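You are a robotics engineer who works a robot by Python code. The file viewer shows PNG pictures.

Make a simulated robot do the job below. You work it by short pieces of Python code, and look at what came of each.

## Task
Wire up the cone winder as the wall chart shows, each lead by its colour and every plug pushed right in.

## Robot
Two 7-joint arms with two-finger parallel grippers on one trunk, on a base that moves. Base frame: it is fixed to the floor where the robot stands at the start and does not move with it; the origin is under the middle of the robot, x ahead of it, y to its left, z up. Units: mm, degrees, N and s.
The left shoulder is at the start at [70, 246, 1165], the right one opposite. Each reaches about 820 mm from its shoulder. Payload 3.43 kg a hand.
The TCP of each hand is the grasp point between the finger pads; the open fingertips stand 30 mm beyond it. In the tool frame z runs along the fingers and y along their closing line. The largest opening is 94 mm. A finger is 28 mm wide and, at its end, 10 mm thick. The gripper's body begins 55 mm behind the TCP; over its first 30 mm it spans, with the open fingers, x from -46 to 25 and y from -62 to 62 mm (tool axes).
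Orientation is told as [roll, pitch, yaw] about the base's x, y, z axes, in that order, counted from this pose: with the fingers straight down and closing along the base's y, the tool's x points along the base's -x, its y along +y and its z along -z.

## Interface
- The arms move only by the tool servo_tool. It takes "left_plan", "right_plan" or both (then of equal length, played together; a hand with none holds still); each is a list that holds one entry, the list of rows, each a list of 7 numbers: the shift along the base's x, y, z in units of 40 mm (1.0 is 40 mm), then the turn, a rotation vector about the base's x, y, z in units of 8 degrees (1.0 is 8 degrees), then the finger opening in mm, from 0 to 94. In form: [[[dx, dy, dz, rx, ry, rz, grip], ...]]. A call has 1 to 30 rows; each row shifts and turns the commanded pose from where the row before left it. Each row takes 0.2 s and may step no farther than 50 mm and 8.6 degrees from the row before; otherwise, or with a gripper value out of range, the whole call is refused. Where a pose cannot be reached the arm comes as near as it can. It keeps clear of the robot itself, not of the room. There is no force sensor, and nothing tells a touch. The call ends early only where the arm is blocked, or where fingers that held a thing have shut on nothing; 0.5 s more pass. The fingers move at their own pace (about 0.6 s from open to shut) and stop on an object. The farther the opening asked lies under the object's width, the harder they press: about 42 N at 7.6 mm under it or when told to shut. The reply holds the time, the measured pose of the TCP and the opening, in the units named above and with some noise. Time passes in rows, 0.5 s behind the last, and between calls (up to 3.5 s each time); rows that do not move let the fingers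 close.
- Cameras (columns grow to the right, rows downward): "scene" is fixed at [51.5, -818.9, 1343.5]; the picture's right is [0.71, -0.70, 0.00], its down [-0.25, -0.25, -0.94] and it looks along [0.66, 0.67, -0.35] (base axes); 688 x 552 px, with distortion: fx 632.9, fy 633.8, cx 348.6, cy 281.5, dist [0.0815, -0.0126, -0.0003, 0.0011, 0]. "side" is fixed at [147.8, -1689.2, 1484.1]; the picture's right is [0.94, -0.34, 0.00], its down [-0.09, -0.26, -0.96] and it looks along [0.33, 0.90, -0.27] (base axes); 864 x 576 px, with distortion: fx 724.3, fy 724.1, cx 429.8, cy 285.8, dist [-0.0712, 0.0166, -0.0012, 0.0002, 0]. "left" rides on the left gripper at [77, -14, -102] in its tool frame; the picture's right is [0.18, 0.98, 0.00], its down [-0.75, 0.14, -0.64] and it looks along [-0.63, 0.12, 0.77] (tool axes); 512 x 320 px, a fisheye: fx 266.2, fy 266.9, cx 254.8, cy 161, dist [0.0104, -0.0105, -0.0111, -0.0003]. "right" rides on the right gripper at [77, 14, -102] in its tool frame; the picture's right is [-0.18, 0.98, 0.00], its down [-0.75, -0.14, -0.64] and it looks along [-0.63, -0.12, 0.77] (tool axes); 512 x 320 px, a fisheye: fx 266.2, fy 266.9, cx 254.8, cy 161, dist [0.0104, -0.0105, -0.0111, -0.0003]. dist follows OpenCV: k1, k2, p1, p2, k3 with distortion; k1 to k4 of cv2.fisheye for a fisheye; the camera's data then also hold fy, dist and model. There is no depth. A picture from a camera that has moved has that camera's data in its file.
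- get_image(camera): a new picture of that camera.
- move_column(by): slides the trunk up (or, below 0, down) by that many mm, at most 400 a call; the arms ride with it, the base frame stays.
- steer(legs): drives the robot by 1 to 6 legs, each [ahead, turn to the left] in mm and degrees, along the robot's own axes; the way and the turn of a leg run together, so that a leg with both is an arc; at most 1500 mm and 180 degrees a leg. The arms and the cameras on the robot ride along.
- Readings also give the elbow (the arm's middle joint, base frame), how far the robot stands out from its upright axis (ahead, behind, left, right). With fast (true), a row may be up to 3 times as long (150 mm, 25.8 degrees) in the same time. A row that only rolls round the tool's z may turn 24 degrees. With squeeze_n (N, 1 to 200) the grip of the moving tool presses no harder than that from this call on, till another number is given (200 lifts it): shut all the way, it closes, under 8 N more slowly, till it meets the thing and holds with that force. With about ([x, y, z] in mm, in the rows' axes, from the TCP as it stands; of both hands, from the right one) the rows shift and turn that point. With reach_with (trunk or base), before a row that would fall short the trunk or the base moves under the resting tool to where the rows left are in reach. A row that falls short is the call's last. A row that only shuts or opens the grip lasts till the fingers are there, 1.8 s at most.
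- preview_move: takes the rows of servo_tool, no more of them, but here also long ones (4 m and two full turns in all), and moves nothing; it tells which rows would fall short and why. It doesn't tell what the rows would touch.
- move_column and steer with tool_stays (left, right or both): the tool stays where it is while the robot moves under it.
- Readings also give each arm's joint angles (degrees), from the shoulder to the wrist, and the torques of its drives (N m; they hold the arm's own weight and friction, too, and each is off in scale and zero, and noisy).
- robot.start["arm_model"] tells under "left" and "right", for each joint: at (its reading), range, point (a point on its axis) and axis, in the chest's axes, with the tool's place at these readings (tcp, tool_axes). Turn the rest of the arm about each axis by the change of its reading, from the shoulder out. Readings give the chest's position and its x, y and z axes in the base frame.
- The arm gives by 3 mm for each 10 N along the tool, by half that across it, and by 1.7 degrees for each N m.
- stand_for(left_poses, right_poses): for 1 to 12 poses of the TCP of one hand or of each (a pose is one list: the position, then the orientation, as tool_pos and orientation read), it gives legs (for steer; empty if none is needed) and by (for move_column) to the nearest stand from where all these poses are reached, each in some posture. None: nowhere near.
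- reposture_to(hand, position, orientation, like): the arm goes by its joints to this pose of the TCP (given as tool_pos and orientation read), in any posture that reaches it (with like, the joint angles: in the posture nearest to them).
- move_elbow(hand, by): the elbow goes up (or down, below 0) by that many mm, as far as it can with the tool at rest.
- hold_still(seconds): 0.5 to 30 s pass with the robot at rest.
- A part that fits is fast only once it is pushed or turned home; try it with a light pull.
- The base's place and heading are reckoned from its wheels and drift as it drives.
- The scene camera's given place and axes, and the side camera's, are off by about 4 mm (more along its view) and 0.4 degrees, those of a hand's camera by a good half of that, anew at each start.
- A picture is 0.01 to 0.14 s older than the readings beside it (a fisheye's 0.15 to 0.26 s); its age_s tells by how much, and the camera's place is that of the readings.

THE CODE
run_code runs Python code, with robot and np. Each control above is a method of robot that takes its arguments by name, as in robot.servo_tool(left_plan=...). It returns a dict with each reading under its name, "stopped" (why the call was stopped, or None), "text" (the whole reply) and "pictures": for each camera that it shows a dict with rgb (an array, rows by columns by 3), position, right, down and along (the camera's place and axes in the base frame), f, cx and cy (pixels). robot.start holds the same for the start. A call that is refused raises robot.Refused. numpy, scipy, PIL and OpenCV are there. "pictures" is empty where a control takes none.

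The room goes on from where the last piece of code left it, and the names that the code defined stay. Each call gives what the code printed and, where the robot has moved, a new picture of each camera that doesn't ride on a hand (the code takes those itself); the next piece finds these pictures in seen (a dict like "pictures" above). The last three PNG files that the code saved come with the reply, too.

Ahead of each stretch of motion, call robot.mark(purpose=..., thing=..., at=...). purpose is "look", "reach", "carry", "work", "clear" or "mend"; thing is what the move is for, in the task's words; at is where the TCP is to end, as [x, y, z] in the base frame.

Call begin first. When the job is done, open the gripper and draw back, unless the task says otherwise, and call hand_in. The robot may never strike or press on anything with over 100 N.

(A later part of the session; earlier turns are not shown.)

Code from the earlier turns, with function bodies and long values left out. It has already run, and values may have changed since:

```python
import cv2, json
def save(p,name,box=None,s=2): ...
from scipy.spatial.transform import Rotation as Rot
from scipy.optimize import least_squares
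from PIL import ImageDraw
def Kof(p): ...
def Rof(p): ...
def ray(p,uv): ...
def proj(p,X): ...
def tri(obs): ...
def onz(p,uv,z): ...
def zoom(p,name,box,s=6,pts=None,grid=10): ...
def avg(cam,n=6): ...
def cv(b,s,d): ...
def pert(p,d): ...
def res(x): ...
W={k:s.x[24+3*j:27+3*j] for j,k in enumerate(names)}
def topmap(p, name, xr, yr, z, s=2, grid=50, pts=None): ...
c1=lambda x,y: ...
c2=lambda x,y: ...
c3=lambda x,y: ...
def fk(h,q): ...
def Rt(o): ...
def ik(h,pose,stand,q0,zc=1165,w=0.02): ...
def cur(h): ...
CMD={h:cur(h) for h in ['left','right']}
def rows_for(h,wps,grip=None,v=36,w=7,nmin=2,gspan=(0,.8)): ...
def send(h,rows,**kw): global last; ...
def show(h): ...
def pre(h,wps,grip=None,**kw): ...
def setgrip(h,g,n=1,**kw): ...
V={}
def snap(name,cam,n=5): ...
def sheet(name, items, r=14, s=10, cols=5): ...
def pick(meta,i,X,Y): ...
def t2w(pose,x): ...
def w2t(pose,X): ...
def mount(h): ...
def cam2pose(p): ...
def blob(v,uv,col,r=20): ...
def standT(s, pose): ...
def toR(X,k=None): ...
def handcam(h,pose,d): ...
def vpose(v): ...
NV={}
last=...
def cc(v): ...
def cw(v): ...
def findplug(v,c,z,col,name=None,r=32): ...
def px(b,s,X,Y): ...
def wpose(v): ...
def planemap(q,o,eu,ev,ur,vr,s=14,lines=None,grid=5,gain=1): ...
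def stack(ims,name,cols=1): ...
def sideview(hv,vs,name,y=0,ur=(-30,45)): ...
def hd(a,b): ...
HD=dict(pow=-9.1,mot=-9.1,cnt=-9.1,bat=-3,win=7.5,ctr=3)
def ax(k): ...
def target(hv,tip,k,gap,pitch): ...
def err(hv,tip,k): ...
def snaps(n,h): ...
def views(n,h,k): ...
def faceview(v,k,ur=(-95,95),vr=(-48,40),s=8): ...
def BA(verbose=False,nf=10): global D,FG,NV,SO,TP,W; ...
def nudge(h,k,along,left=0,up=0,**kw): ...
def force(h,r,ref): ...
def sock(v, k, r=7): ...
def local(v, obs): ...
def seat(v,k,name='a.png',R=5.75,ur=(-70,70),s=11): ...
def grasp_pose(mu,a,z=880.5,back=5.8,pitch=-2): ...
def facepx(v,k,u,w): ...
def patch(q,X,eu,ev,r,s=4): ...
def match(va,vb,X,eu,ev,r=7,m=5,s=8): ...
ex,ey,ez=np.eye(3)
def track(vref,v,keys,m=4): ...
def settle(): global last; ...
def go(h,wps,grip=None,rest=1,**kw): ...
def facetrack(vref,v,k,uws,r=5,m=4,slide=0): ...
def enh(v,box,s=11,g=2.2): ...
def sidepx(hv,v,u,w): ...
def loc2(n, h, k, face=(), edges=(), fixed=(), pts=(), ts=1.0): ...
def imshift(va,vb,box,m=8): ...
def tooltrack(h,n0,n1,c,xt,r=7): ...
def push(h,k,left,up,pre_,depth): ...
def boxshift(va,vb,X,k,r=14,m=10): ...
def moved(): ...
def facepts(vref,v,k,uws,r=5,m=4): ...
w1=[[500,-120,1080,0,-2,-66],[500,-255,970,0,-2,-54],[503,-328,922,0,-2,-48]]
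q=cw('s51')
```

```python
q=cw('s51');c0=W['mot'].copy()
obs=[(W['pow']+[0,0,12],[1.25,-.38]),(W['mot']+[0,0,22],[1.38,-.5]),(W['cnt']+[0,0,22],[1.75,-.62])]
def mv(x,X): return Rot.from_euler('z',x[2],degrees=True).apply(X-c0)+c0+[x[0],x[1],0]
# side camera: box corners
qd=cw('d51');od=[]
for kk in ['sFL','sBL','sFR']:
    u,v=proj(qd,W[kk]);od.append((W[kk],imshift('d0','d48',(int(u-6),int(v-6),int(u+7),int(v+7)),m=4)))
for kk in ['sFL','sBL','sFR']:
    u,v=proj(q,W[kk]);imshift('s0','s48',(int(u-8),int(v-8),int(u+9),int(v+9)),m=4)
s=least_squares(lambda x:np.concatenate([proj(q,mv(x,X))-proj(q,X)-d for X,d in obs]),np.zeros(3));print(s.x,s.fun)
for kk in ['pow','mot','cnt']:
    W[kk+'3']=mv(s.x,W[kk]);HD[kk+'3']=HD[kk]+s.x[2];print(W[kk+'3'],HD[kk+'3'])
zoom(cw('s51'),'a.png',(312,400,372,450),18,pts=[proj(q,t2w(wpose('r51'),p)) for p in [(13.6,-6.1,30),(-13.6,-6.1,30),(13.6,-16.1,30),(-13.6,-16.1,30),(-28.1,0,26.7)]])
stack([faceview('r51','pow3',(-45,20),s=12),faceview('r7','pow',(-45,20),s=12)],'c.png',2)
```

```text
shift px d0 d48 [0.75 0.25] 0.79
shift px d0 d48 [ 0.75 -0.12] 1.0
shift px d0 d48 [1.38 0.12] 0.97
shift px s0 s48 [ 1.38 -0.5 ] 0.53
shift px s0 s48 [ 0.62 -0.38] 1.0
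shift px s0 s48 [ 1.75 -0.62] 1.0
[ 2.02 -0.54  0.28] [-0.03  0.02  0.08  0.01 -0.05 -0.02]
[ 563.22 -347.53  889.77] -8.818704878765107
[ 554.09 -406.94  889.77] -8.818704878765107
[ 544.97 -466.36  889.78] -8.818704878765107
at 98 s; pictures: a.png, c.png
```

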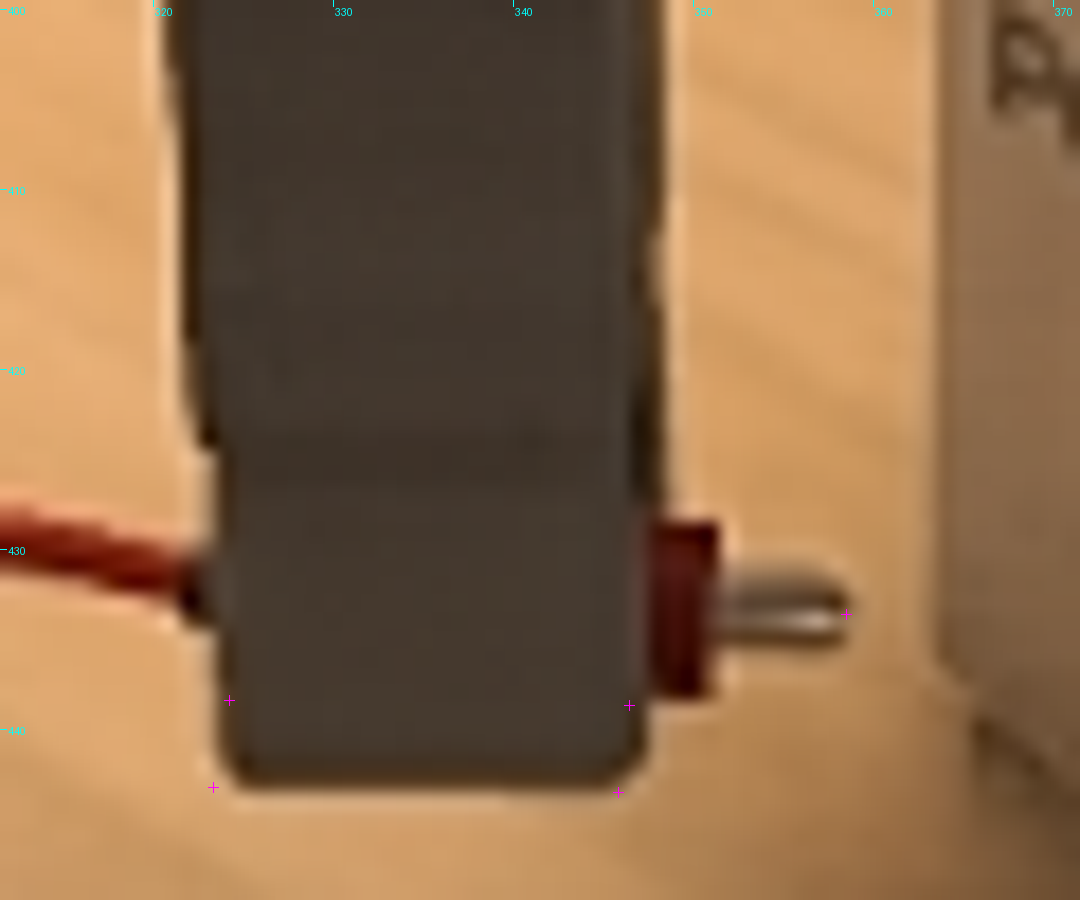

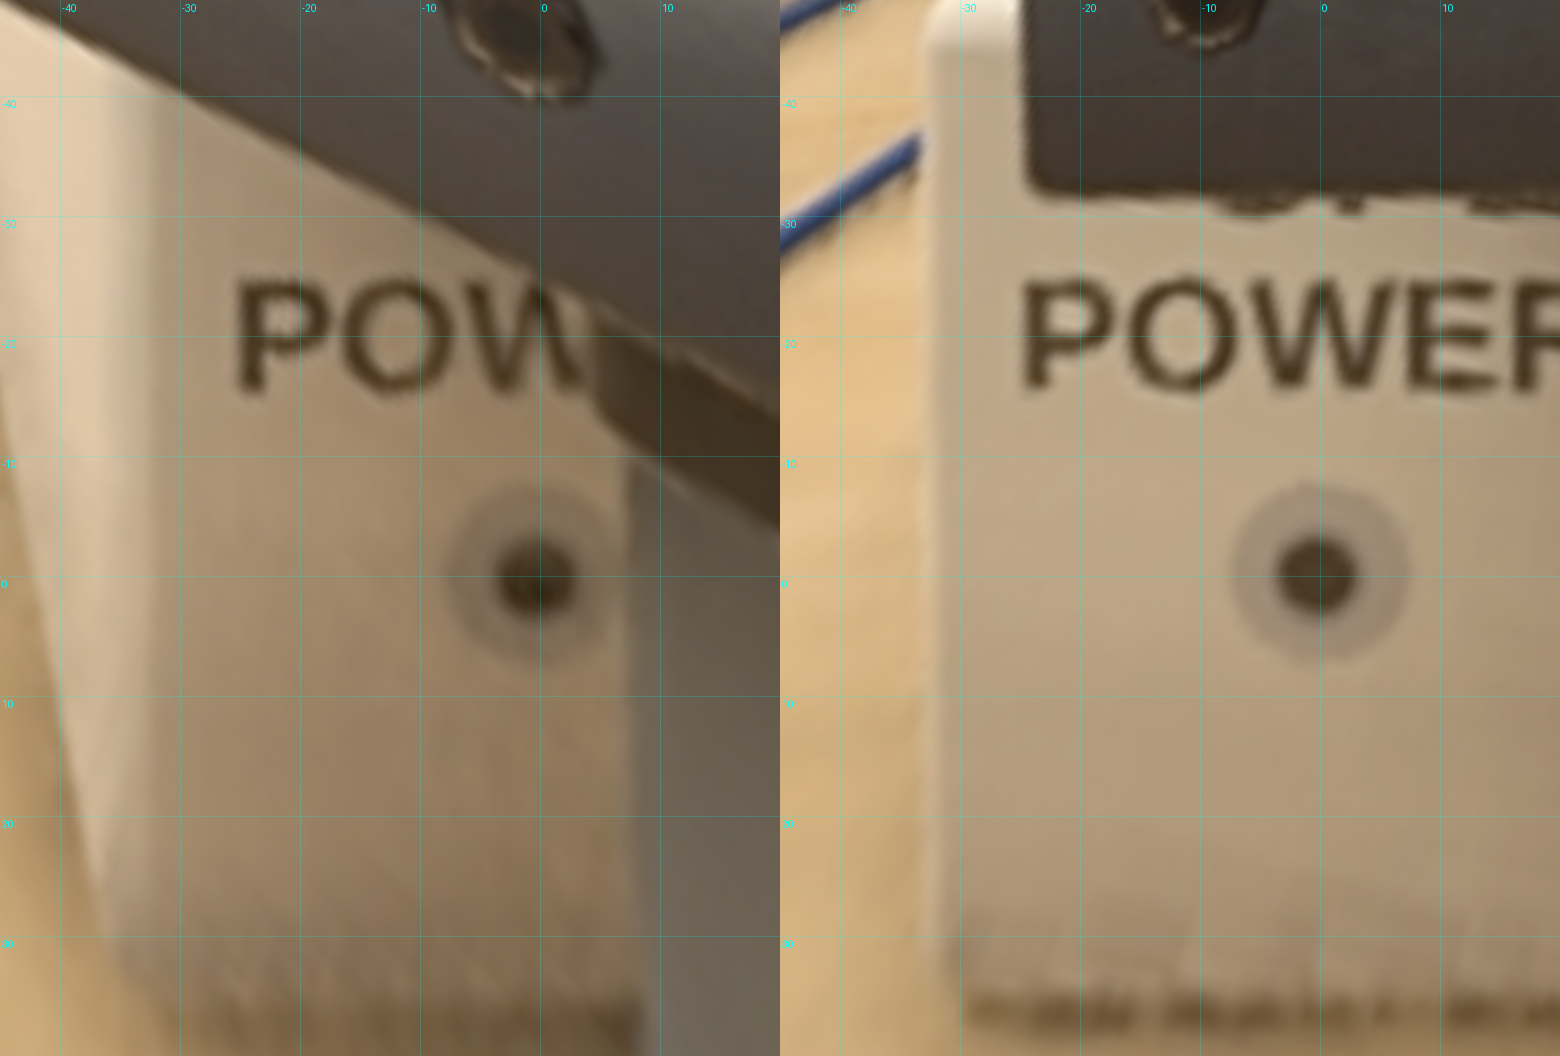

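```python
loc2(51,'right','pow3',face=[((-.3,-.1),(-.3,.2)),((-11.4,-20.1),(-11.8,-19.9)),((-23.6,-16),(-24,-15.8))],
     fixed=[('s',(0,-16.1,30),px((312,400),18,420,790),.8)])
tipuv=[('s51',px((312,400),18,851,612),.3),('d51',px((359,354),16,298,340),.6)]
ps=wpose('r51')
s=least_squares(lambda t:np.r_[np.concatenate([(proj(cw(v),t2w(ps,t))-uv)/sg for v,uv,sg in tipuv]),t[1]/.3],[-28,0,26]);tip=s.x;print(tip,s.fun)
T=target('r51',tip,'pow3',3,-2.5);print(T,CMD['right'])
# path of the tip
mid=np.r_[(CMD['right'][:3]+T[:3])/2+[-4,-2,-1.5],0,-2.3,-22]
for w in [CMD['right'],mid,T]:
    d=t2w(w+wpose('r51')-V['r51']['cmd']['right'],tip)-W['pow3'];print(d@ax('pow3')[0],d@ax('pow3')[1],d[2])
pre('right',[mid,T])
```

```text
NV [ 0.06 -0.35  0.09  0.02  0.   -0.01] res [ 0.59 -0.29 -0.31  0.18 -0.3   0.15 -0.    0.07]
[-28.09  -0.01  26.43] [-0.06 -0.09  0.18  0.27 -0.04]
[ 530.76 -339.18  913.92    0.16   -2.44   -8.6 ] [ 503. -328.  922.    0.   -2.  -48.]
-38.99058097826538 -11.680479564777814 7.861288934362619
-22.094292167524827 -6.019542652721583 2.471254272918486
-3.000000000000124 6.083465313945028e-14 0.0
8 every row is in reach
at 98 s; pictures: scene, side
```

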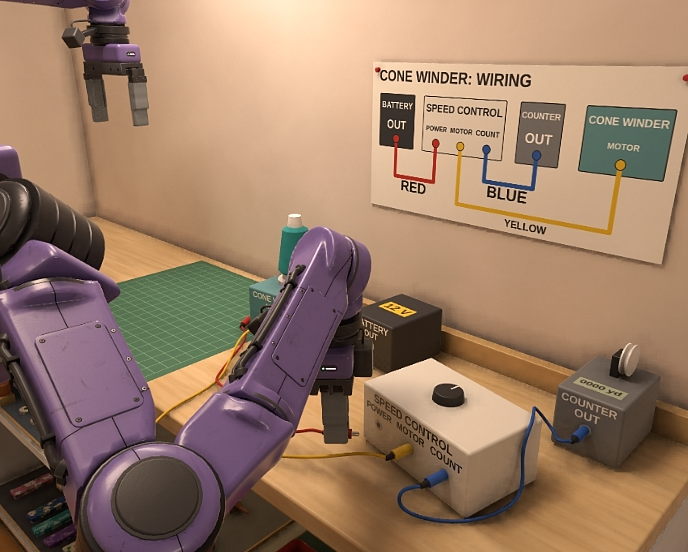

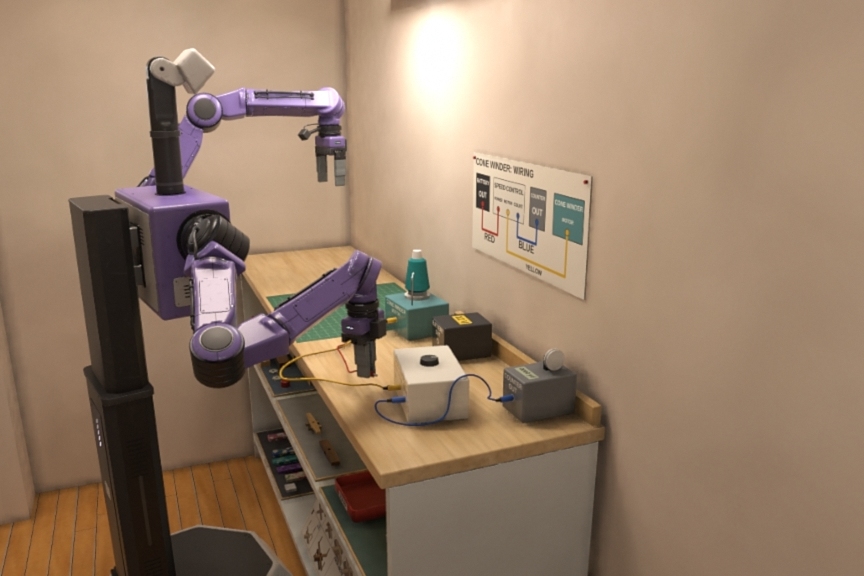

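```python
robot.mark(purpose='carry',thing='red plug to the speed control POWER socket',at=[float(x) for x in T[:3]])
go('right',[mid,T],rest=2)
snaps(52,'right');err('r52',tip,'pow3');views(52,'right','pow3')
stack([faceview('r52','pow3',(-45,140),s=7),faceview('r7','pow',(-45,140),s=7)],'c.png')
```

```text
right t 100.5 cmd [ 530.76 -339.18  913.92    0.16   -2.44   -8.6 ] is [ 532.7 -339.7  914.6   -0.2   -2.8   -8.7] open 10.3 
  q [143.6, 129.1, 41.3, 129.8, -68.4, -132.9, 83.0] tau [3.64, -7.94, 6.24, 4.09, -0.04, 0.05, -0.04] elbow [221.8, -455.0, 1014.5] chest [104.7, 12.2, 1164.0]
tip - socket (along, left, up) [-3.35 -0.98 -0.37] ori [-0.17 -2.85 -8.9 ]
s (321, 392, 401, 456) 10
d (360, 354, 410, 394) 16
at 101 s; pictures: scene, side, a.png, b.png, c.png
```

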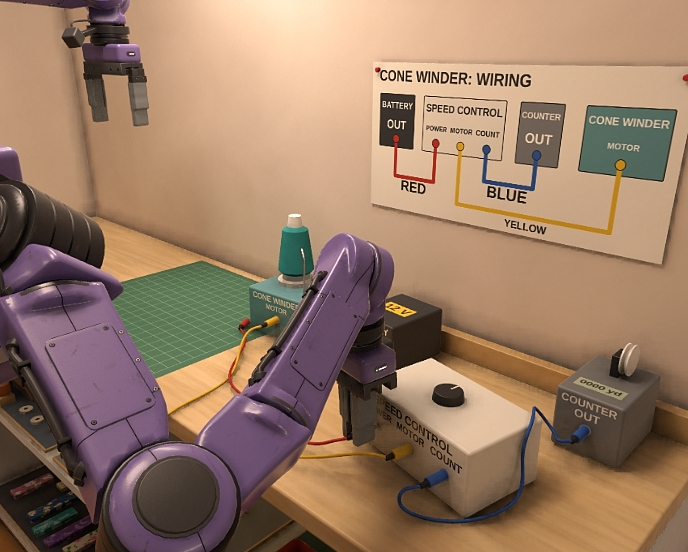

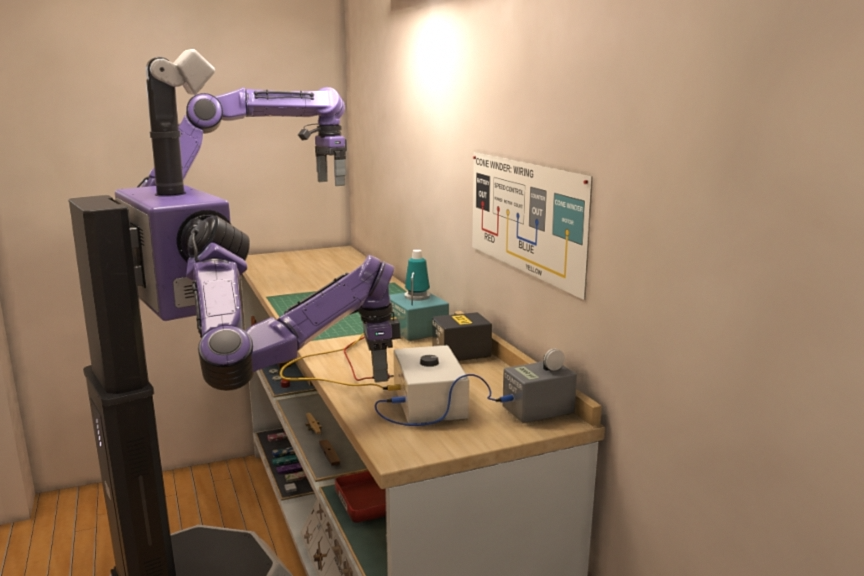

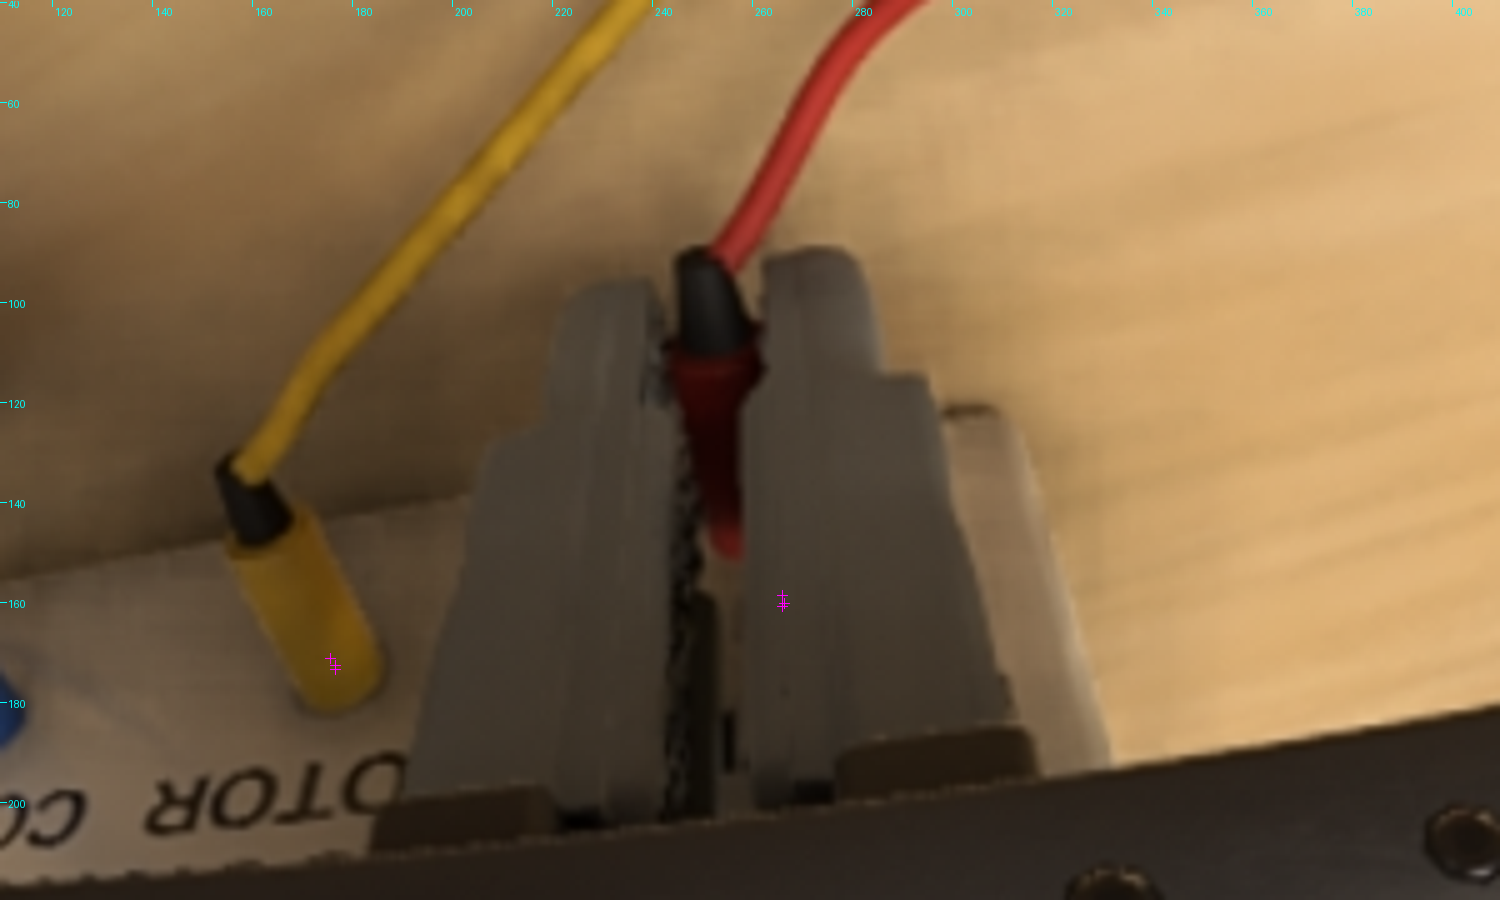

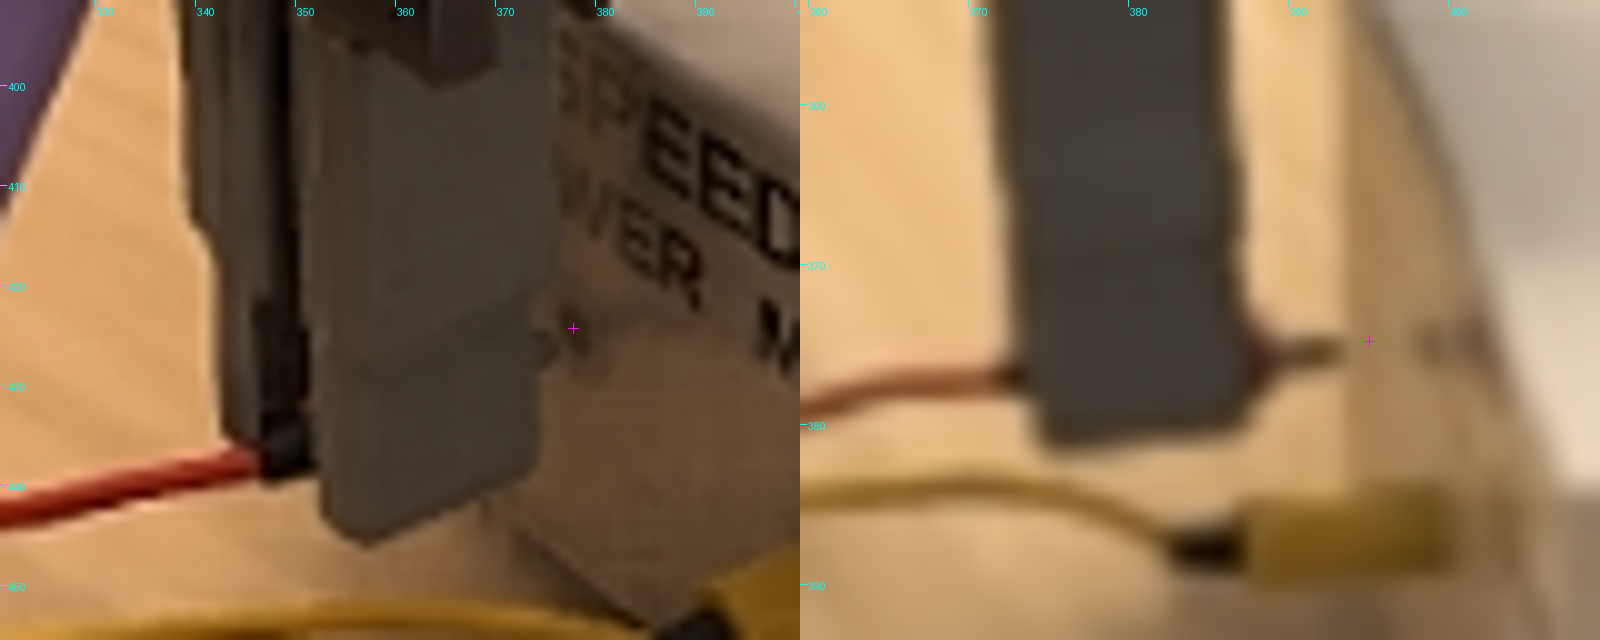

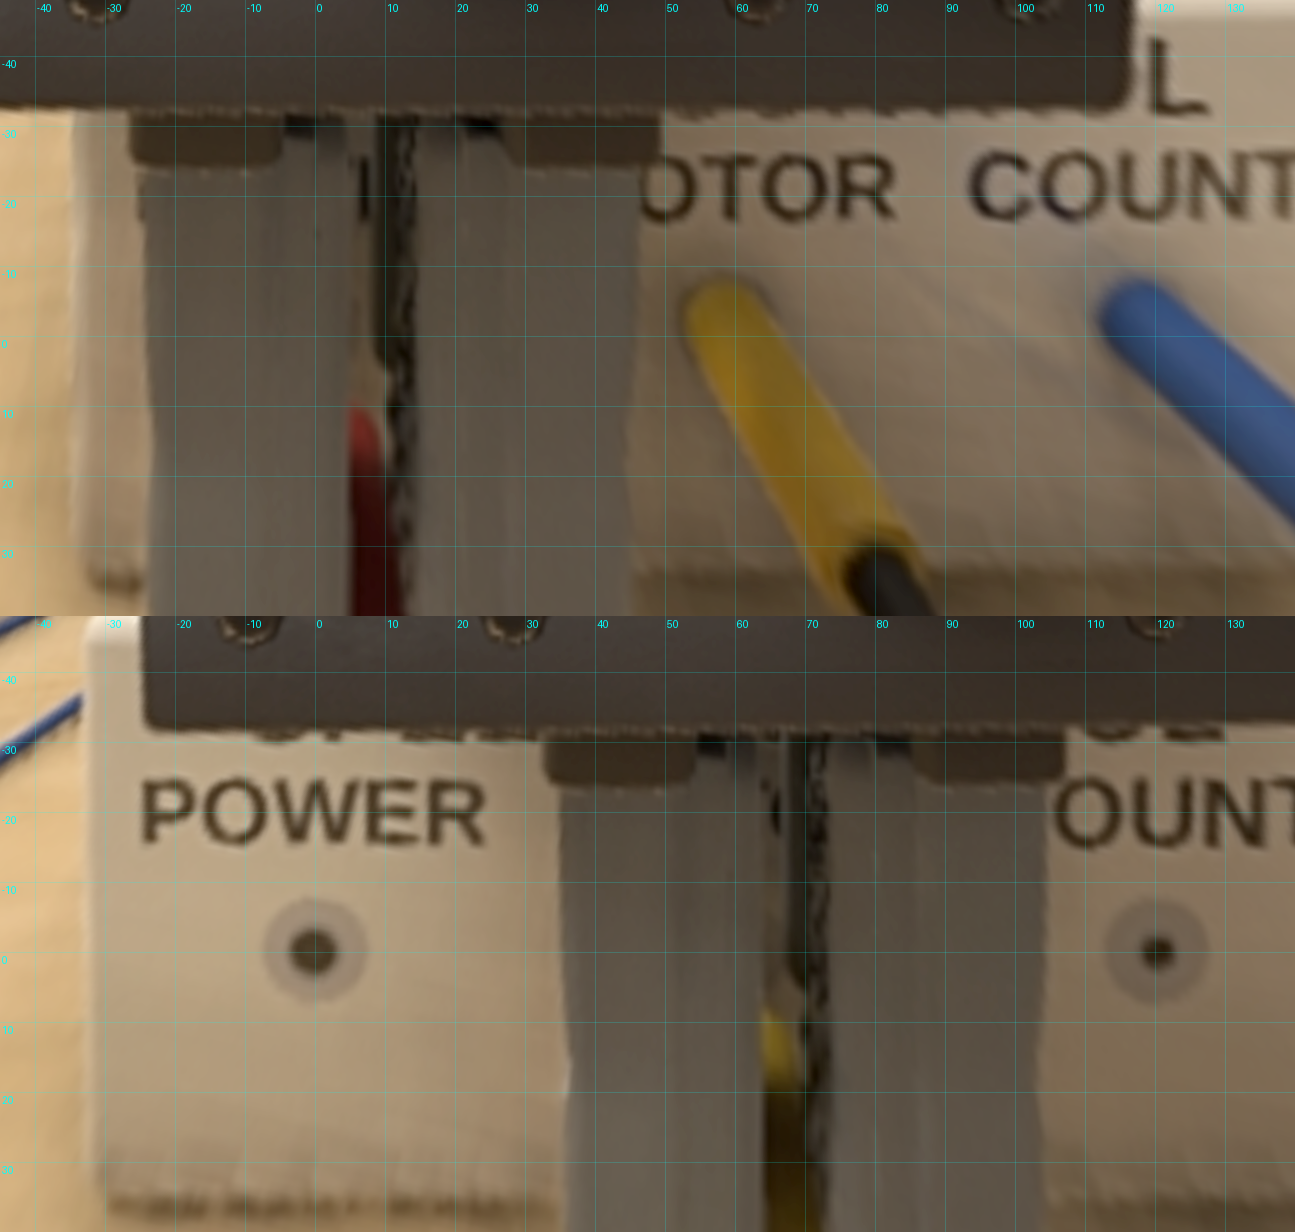

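```python
def facepts2(vref,kref,v,k,uws,r=5,m=4,s=8):
    out=[]
    for u,w in uws:
        Xr=W[kref]-ax(kref)[1]*u+[0,0,-w];X=W[k]-ax(k)[1]*u+[0,0,-w]
        A=patch(cw(vref),Xr,ax(kref)[1],ez,r,s);B=patch(cw(v),X,ax(k)[1],ez,r+m,s);c=cv2.matchTemplate(B,A,cv2.TM_CCOEFF_NORMED);_,mx,_,l=cv2.minMaxLoc(c)
        d=(np.array(l)-m*s)/s;print(vref,u,w,d,round(mx,2))
        if mx>.8: out.append((X,tuple(proj(cw(v),X+d[0]*ax(k)[1]+d[1]*ez))))
    return out
p1=facepts2('r7','pow','r52','pow3',[(112,-20),(124,-20)],r=6)
p2=facepts2('r43','pow2','r52','pow3',[(58,-20),(68,-20),(76,-20)],r=6)
stack([faceview('r43','pow2',(-45,140),s=7)],'a.png')
loc2(52,'right','pow3',pts=p1+p2,edges=[(-33.1,(-34.8,-20)),(-32.9,(-34.5,10))],fixed=[('d',tip,px((360,354),16,545,351),.6)])
err('r52',tip,'pow3')
stack([faceview('r52','pow3',(-45,140),s=7),faceview('r7','pow',(-45,140),s=7)],'c.png')
q=cw('s52');ps=wpose('r52');print([proj(q,t2w(ps,p)) for p in [tip,(13.6,-16.1,30),(-13.6,-16.1,30)]])
im=enh('s52',(340,405,400,455),18,2.0);dr=ImageDraw.Draw(im)
for p in [tip,(13.6,-16.1,30),(-13.6,-16.1,30),(13.6,-6.1,30)]:
    u,v=(proj(q,t2w(ps,p))-[340,405]+.5)*18;dr.ellipse([u-3,v-3,u+3,v+3],fill=(255,0,255))
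im.save('b.png')
```

```text
r7 112 -20 [2.   1.38] 0.94
r7 124 -20 [2.25 1.5 ] 0.96
r43 58 -20 [1.38 1.  ] 0.96
r43 68 -20 [1.38 1.25] 0.96
r43 76 -20 [1.5  1.38] 0.97
NV [-0.23 -1.37 -0.98  0.03  0.02 -0.14] res [-0.4  -0.1  -0.63 -0.28  0.45  0.35  0.65 -0.21  0.45 -0.43 -0.75 -0.48  0.21  0.91]
tip - socket (along, left, up) [-3.38 -2.42 -1.36] ori [-0.13 -2.84 -9.04]
[array([376.95, 426.97]), array([358. , 448.2]), array([375.72, 439.75])]
at 101 s; pictures: a.png, c.png, b.png
```

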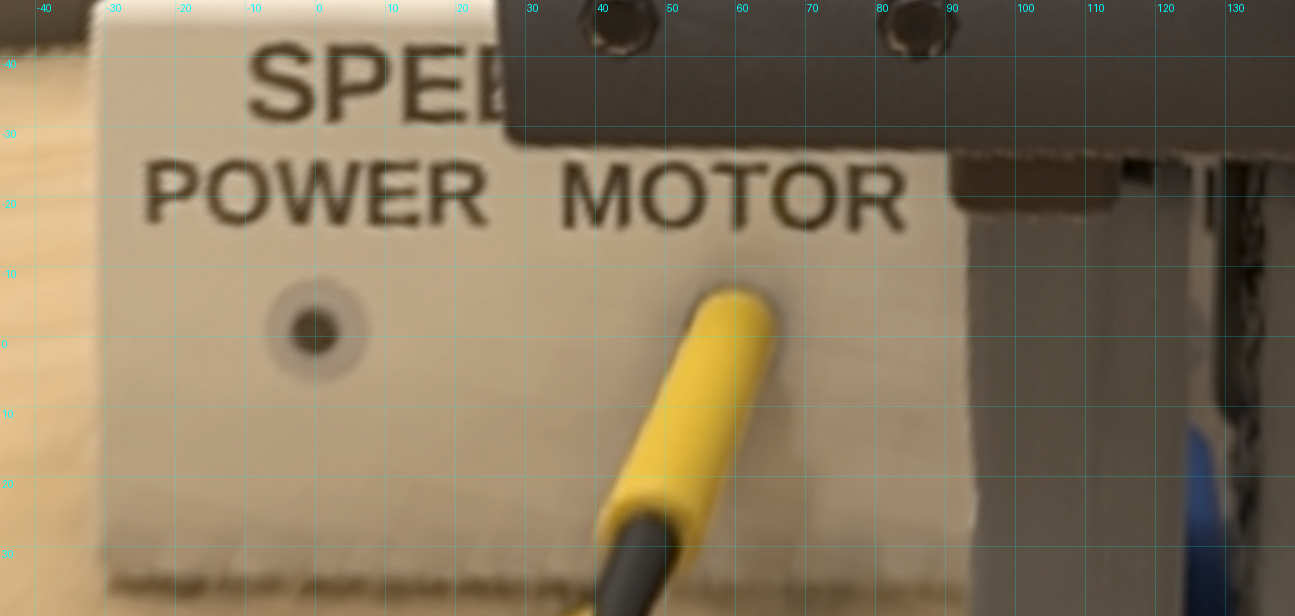

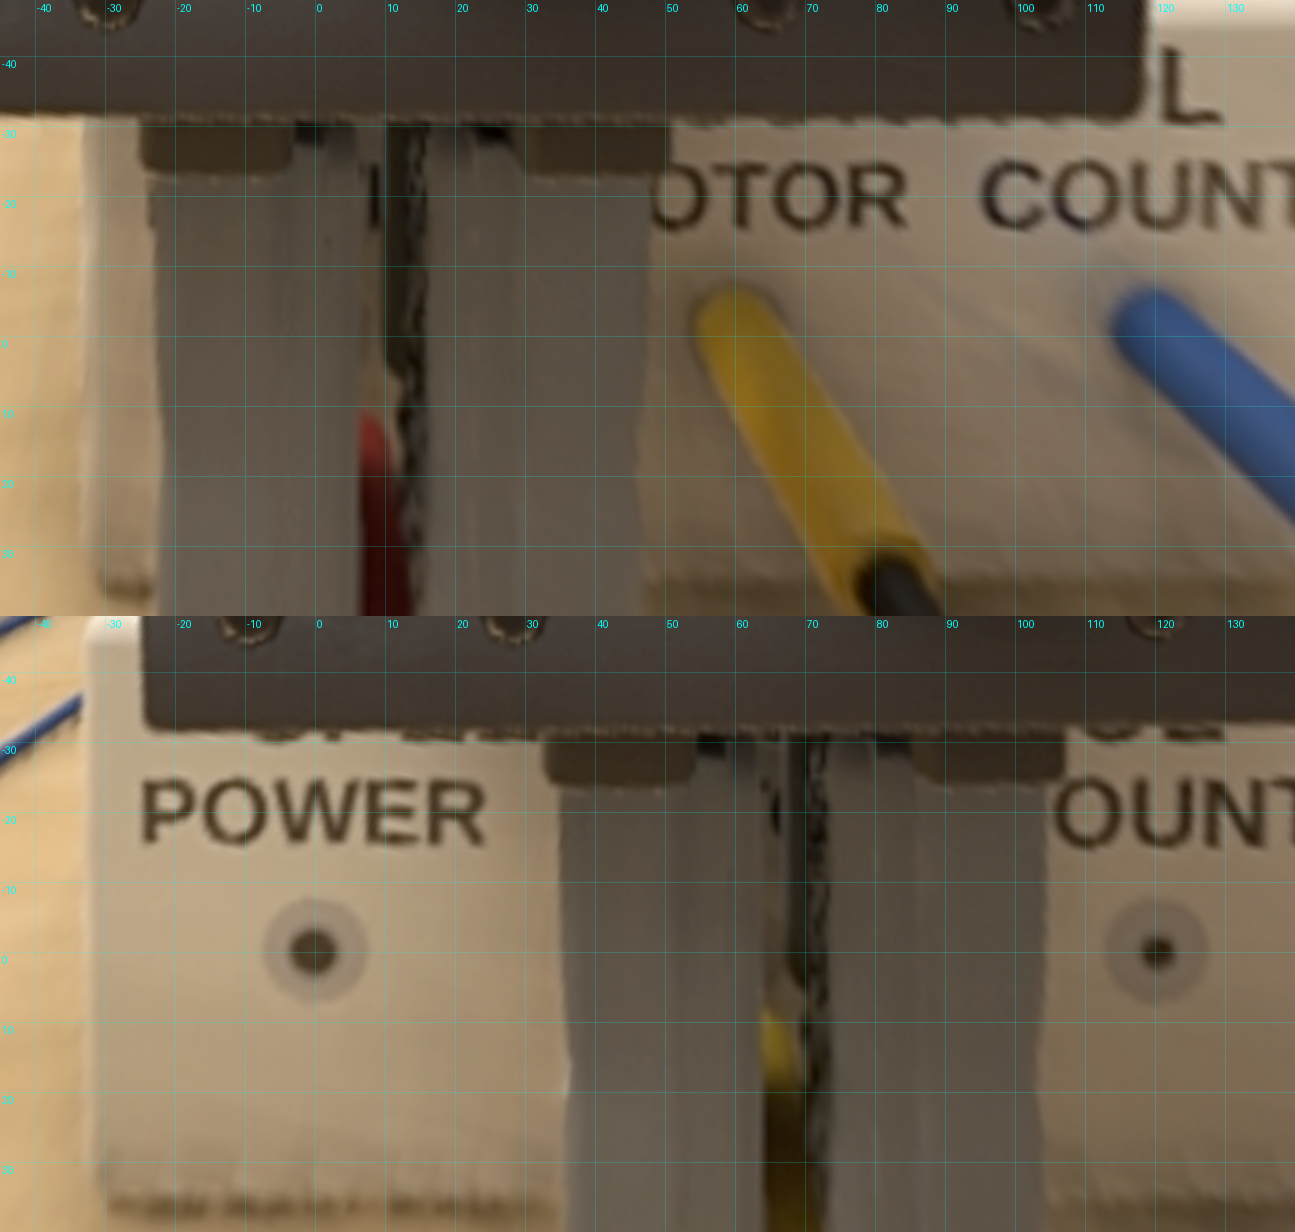

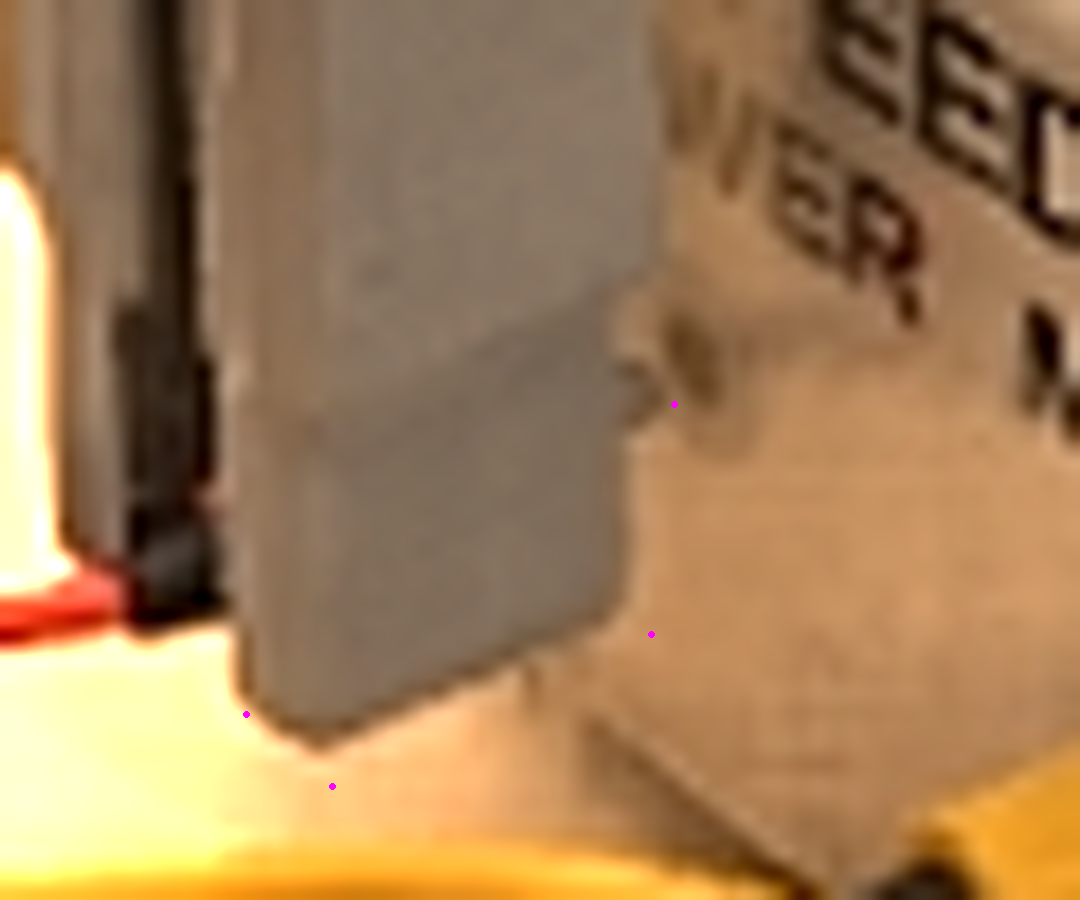

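```python
snaps(53,'right');print(vpose('r52'),vpose('r53'));err('r53',tip,'pow3')
imshift('r52','r53',(135,185,185,210));imshift('s52','s53',(338,420,376,450),m=4)
p1=facepts2('r7','pow','r53','pow3',[(112,-20),(124,-20)],r=6)
p2=facepts2('r43','pow2','r53','pow3',[(58,-20),(68,-20),(76,-20)],r=6)
loc2(53,'right','pow3',pts=p1+p2)
err('r53',tip,'pow3')
def over(n,box,s,pts,c='s',g=2.0):
    q=cw(c+str(n));ps=wpose('r'+str(n));im=enh(c+str(n),box,s,g);dr=ImageDraw.Draw(im)
    for p in pts:
        u,v=(proj(q,t2w(ps,p))-box[:2]+.5)*s;dr.ellipse([u-3,v-3,u+3,v+3],fill=(255,0,255));print(np.round([u,v]))
    return im
FP=[(13.6,-6.1,30),(13.6,6.1,30),(13.6,-14.5,30),(-13.6,-14.5,30)]
u,v=proj(cw('s7'),W['mot']);b7=(int(u)-38,int(v)-19,int(u)+12,int(v)+31)
stack([over(53,(340,405,390,455),15,[tip]+FP),over(7,b7,15,FP)],'b.png',2)
over(53,(365,360,405,390),24,[tip]+FP,'d',1.2).save('a.png')
print({k:NV[k] for k in ['r5','r6','r7','r42','r43','r51','r52','r53']})
```

```text
[ 533.4  -340.65  914.33   -0.17   -2.85   -8.63] [ 533.4  -340.65  914.33   -0.17   -2.85   -8.63]
tip - socket (along, left, up) [-3.35 -0.98 -0.37] ori [-0.17 -2.85 -8.9 ]
shift px r52 r53 [0. 0.] 1.0
shift px s52 s53 [0. 0.] 1.0
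r7 112 -20 [2.   1.38] 0.94
r7 124 -20 [2.25 1.5 ] 0.96
r43 58 -20 [1.38 1.  ] 0.96
r43 68 -20 [1.38 1.12] 0.96
r43 76 -20 [1.5  1.38] 0.97
NV [-0.98 -0.53 -0.26  0.04  0.01 -0.1 ] res [-0.13 -0.17 -0.24 -0.36 -0.23  0.46  0.11  0.17  0.16 -0.39]
tip - socket (along, left, up) [-4.25 -1.68 -0.63] ori [-0.13 -2.85 -8.99]
[548. 329.]
[192. 587.]
[106. 516.]
[252. 638.]
[518. 511.]
[205. 607.]
[108. 527.]
[273. 664.]
[546. 527.]
[689. 385.]
[226. 509.]
[209. 455.]
[238. 547.]
[551. 508.]
{'r5': array([ 0.4 ,  1.29, -1.24,  0.08,  0.  ,  0.07]), 'r6': array([-0.16,  0.21, -1.3 ,  0.2 ,  0.06, -0.2 ]), 'r7': array([ 0.23, -0.39, -0.59, -0.16,  0.05,  0.15]), 'r42': array([ 0.45, -1.05,  0.29, -0.01, -0.02, -0.03]), 'r43': array([-0.59, -0.52, -0.96, -0.05,  0.01,  0.05]), 'r51': array([ 0.06, -0.35,  0.09,  0.02,  0.  , -0.01]), 'r52': array([-0.23, -1.37, -0.98,  0.03,  0.02, -0.14]), 'r53': array([-0.98, -0.53, -0.26,  0.04,  0.01, -0.1 ])}
at 101 s; pictures: b.png, a.png
```

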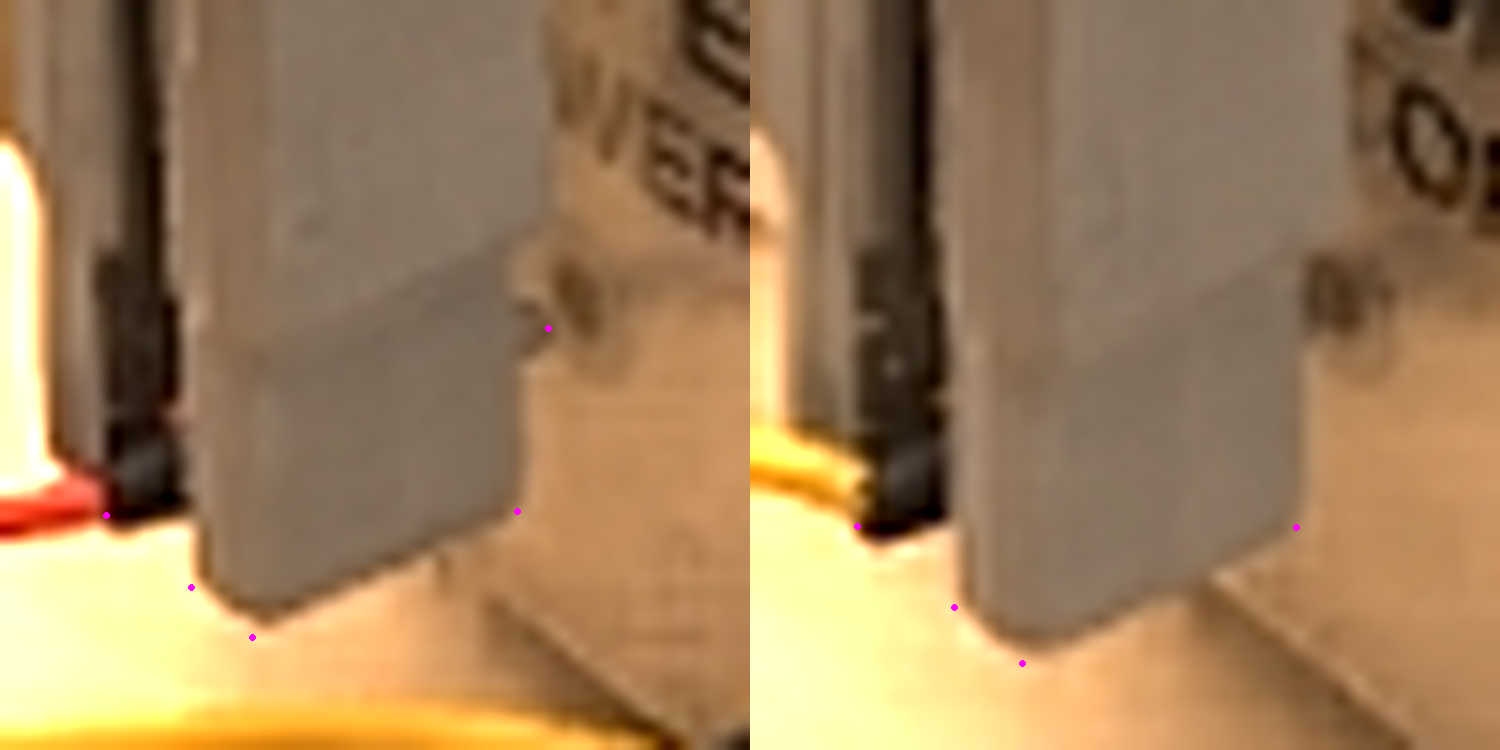

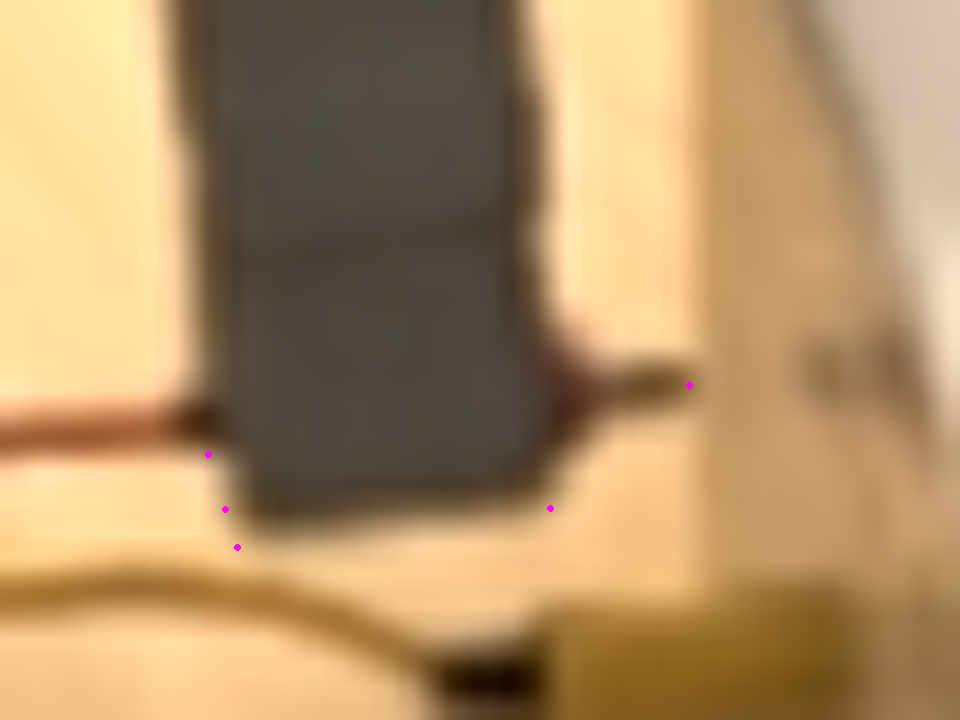

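```python
ref=last
a,l=ax('pow3');robot.mark(purpose='work',thing='red plug into the speed control POWER socket',at=[float(x) for x in CMD['right'][:3]+a*17+l*1.9+[0,0,.8]])
push('right','pow3',1.9,.8,1.0,9.0)
snaps(54,'right');err('r54',tip,'pow3')
p1=facepts2('r7','pow','r54','pow3',[(112,-20),(124,-20)],r=6)
p2=facepts2('r43','pow2','r54','pow3',[(58,-20),(68,-20),(76,-20)],r=6)
loc2(54,'right','pow3',pts=p1+p2);err('r54',tip,'pow3')
imshift('s53','s54',(425,350,445,368));imshift('s53','s54',(428,378,470,410))
views(54,'right','pow3')
```

```text
right t 101.9 cmd [ 540.93 -338.84  914.72    0.16   -2.44   -8.6 ] is [ 541.  -339.5  914.8    0.    -2.3   -8.6] open 10.3 
  q [144.8, 126.8, 39.8, 127.8, -68.1, -131.8, 83.0] tau [5.67, -9.27, 7.98, 3.58, -0.39, 0.39, -0.07] elbow [232.7, -458.0, 1020.8] chest [103.2, 12.6, 1163.6]
F [5.5  0.34 1.81]
tip - socket (along, left, up) [ 4.7   0.55 -0.51] ori [-0.08 -2.36 -8.93]
r7 112 -20 [2.38 1.38] 0.93
r7 124 -20 [2.62 1.25] 0.96
r43 58 -20 [1.62 1.5 ] 0.97
r43 68 -20 [1.88 1.5 ] 0.96
r43 76 -20 [1.88 1.5 ] 0.97
NV [-1.33 -0.54 -0.19 -0.04  0.01 -0.05] res [-0.06  0.09 -0.35  0.38  0.11 -0.25 -0.22 -0.2   0.08 -0.23]
tip - socket (along, left, up) [ 3.46 -0.22 -0.71] ori [-0.13 -2.36 -8.98]
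shift px s53 s54 [0.12 0.  ] 1.0
shift px s53 s54 [0. 0.] 1.0
s (321, 392, 401, 456) 10
d (360, 354, 410, 394) 16
at 102 s; pictures: scene, side, a.png, b.png
```

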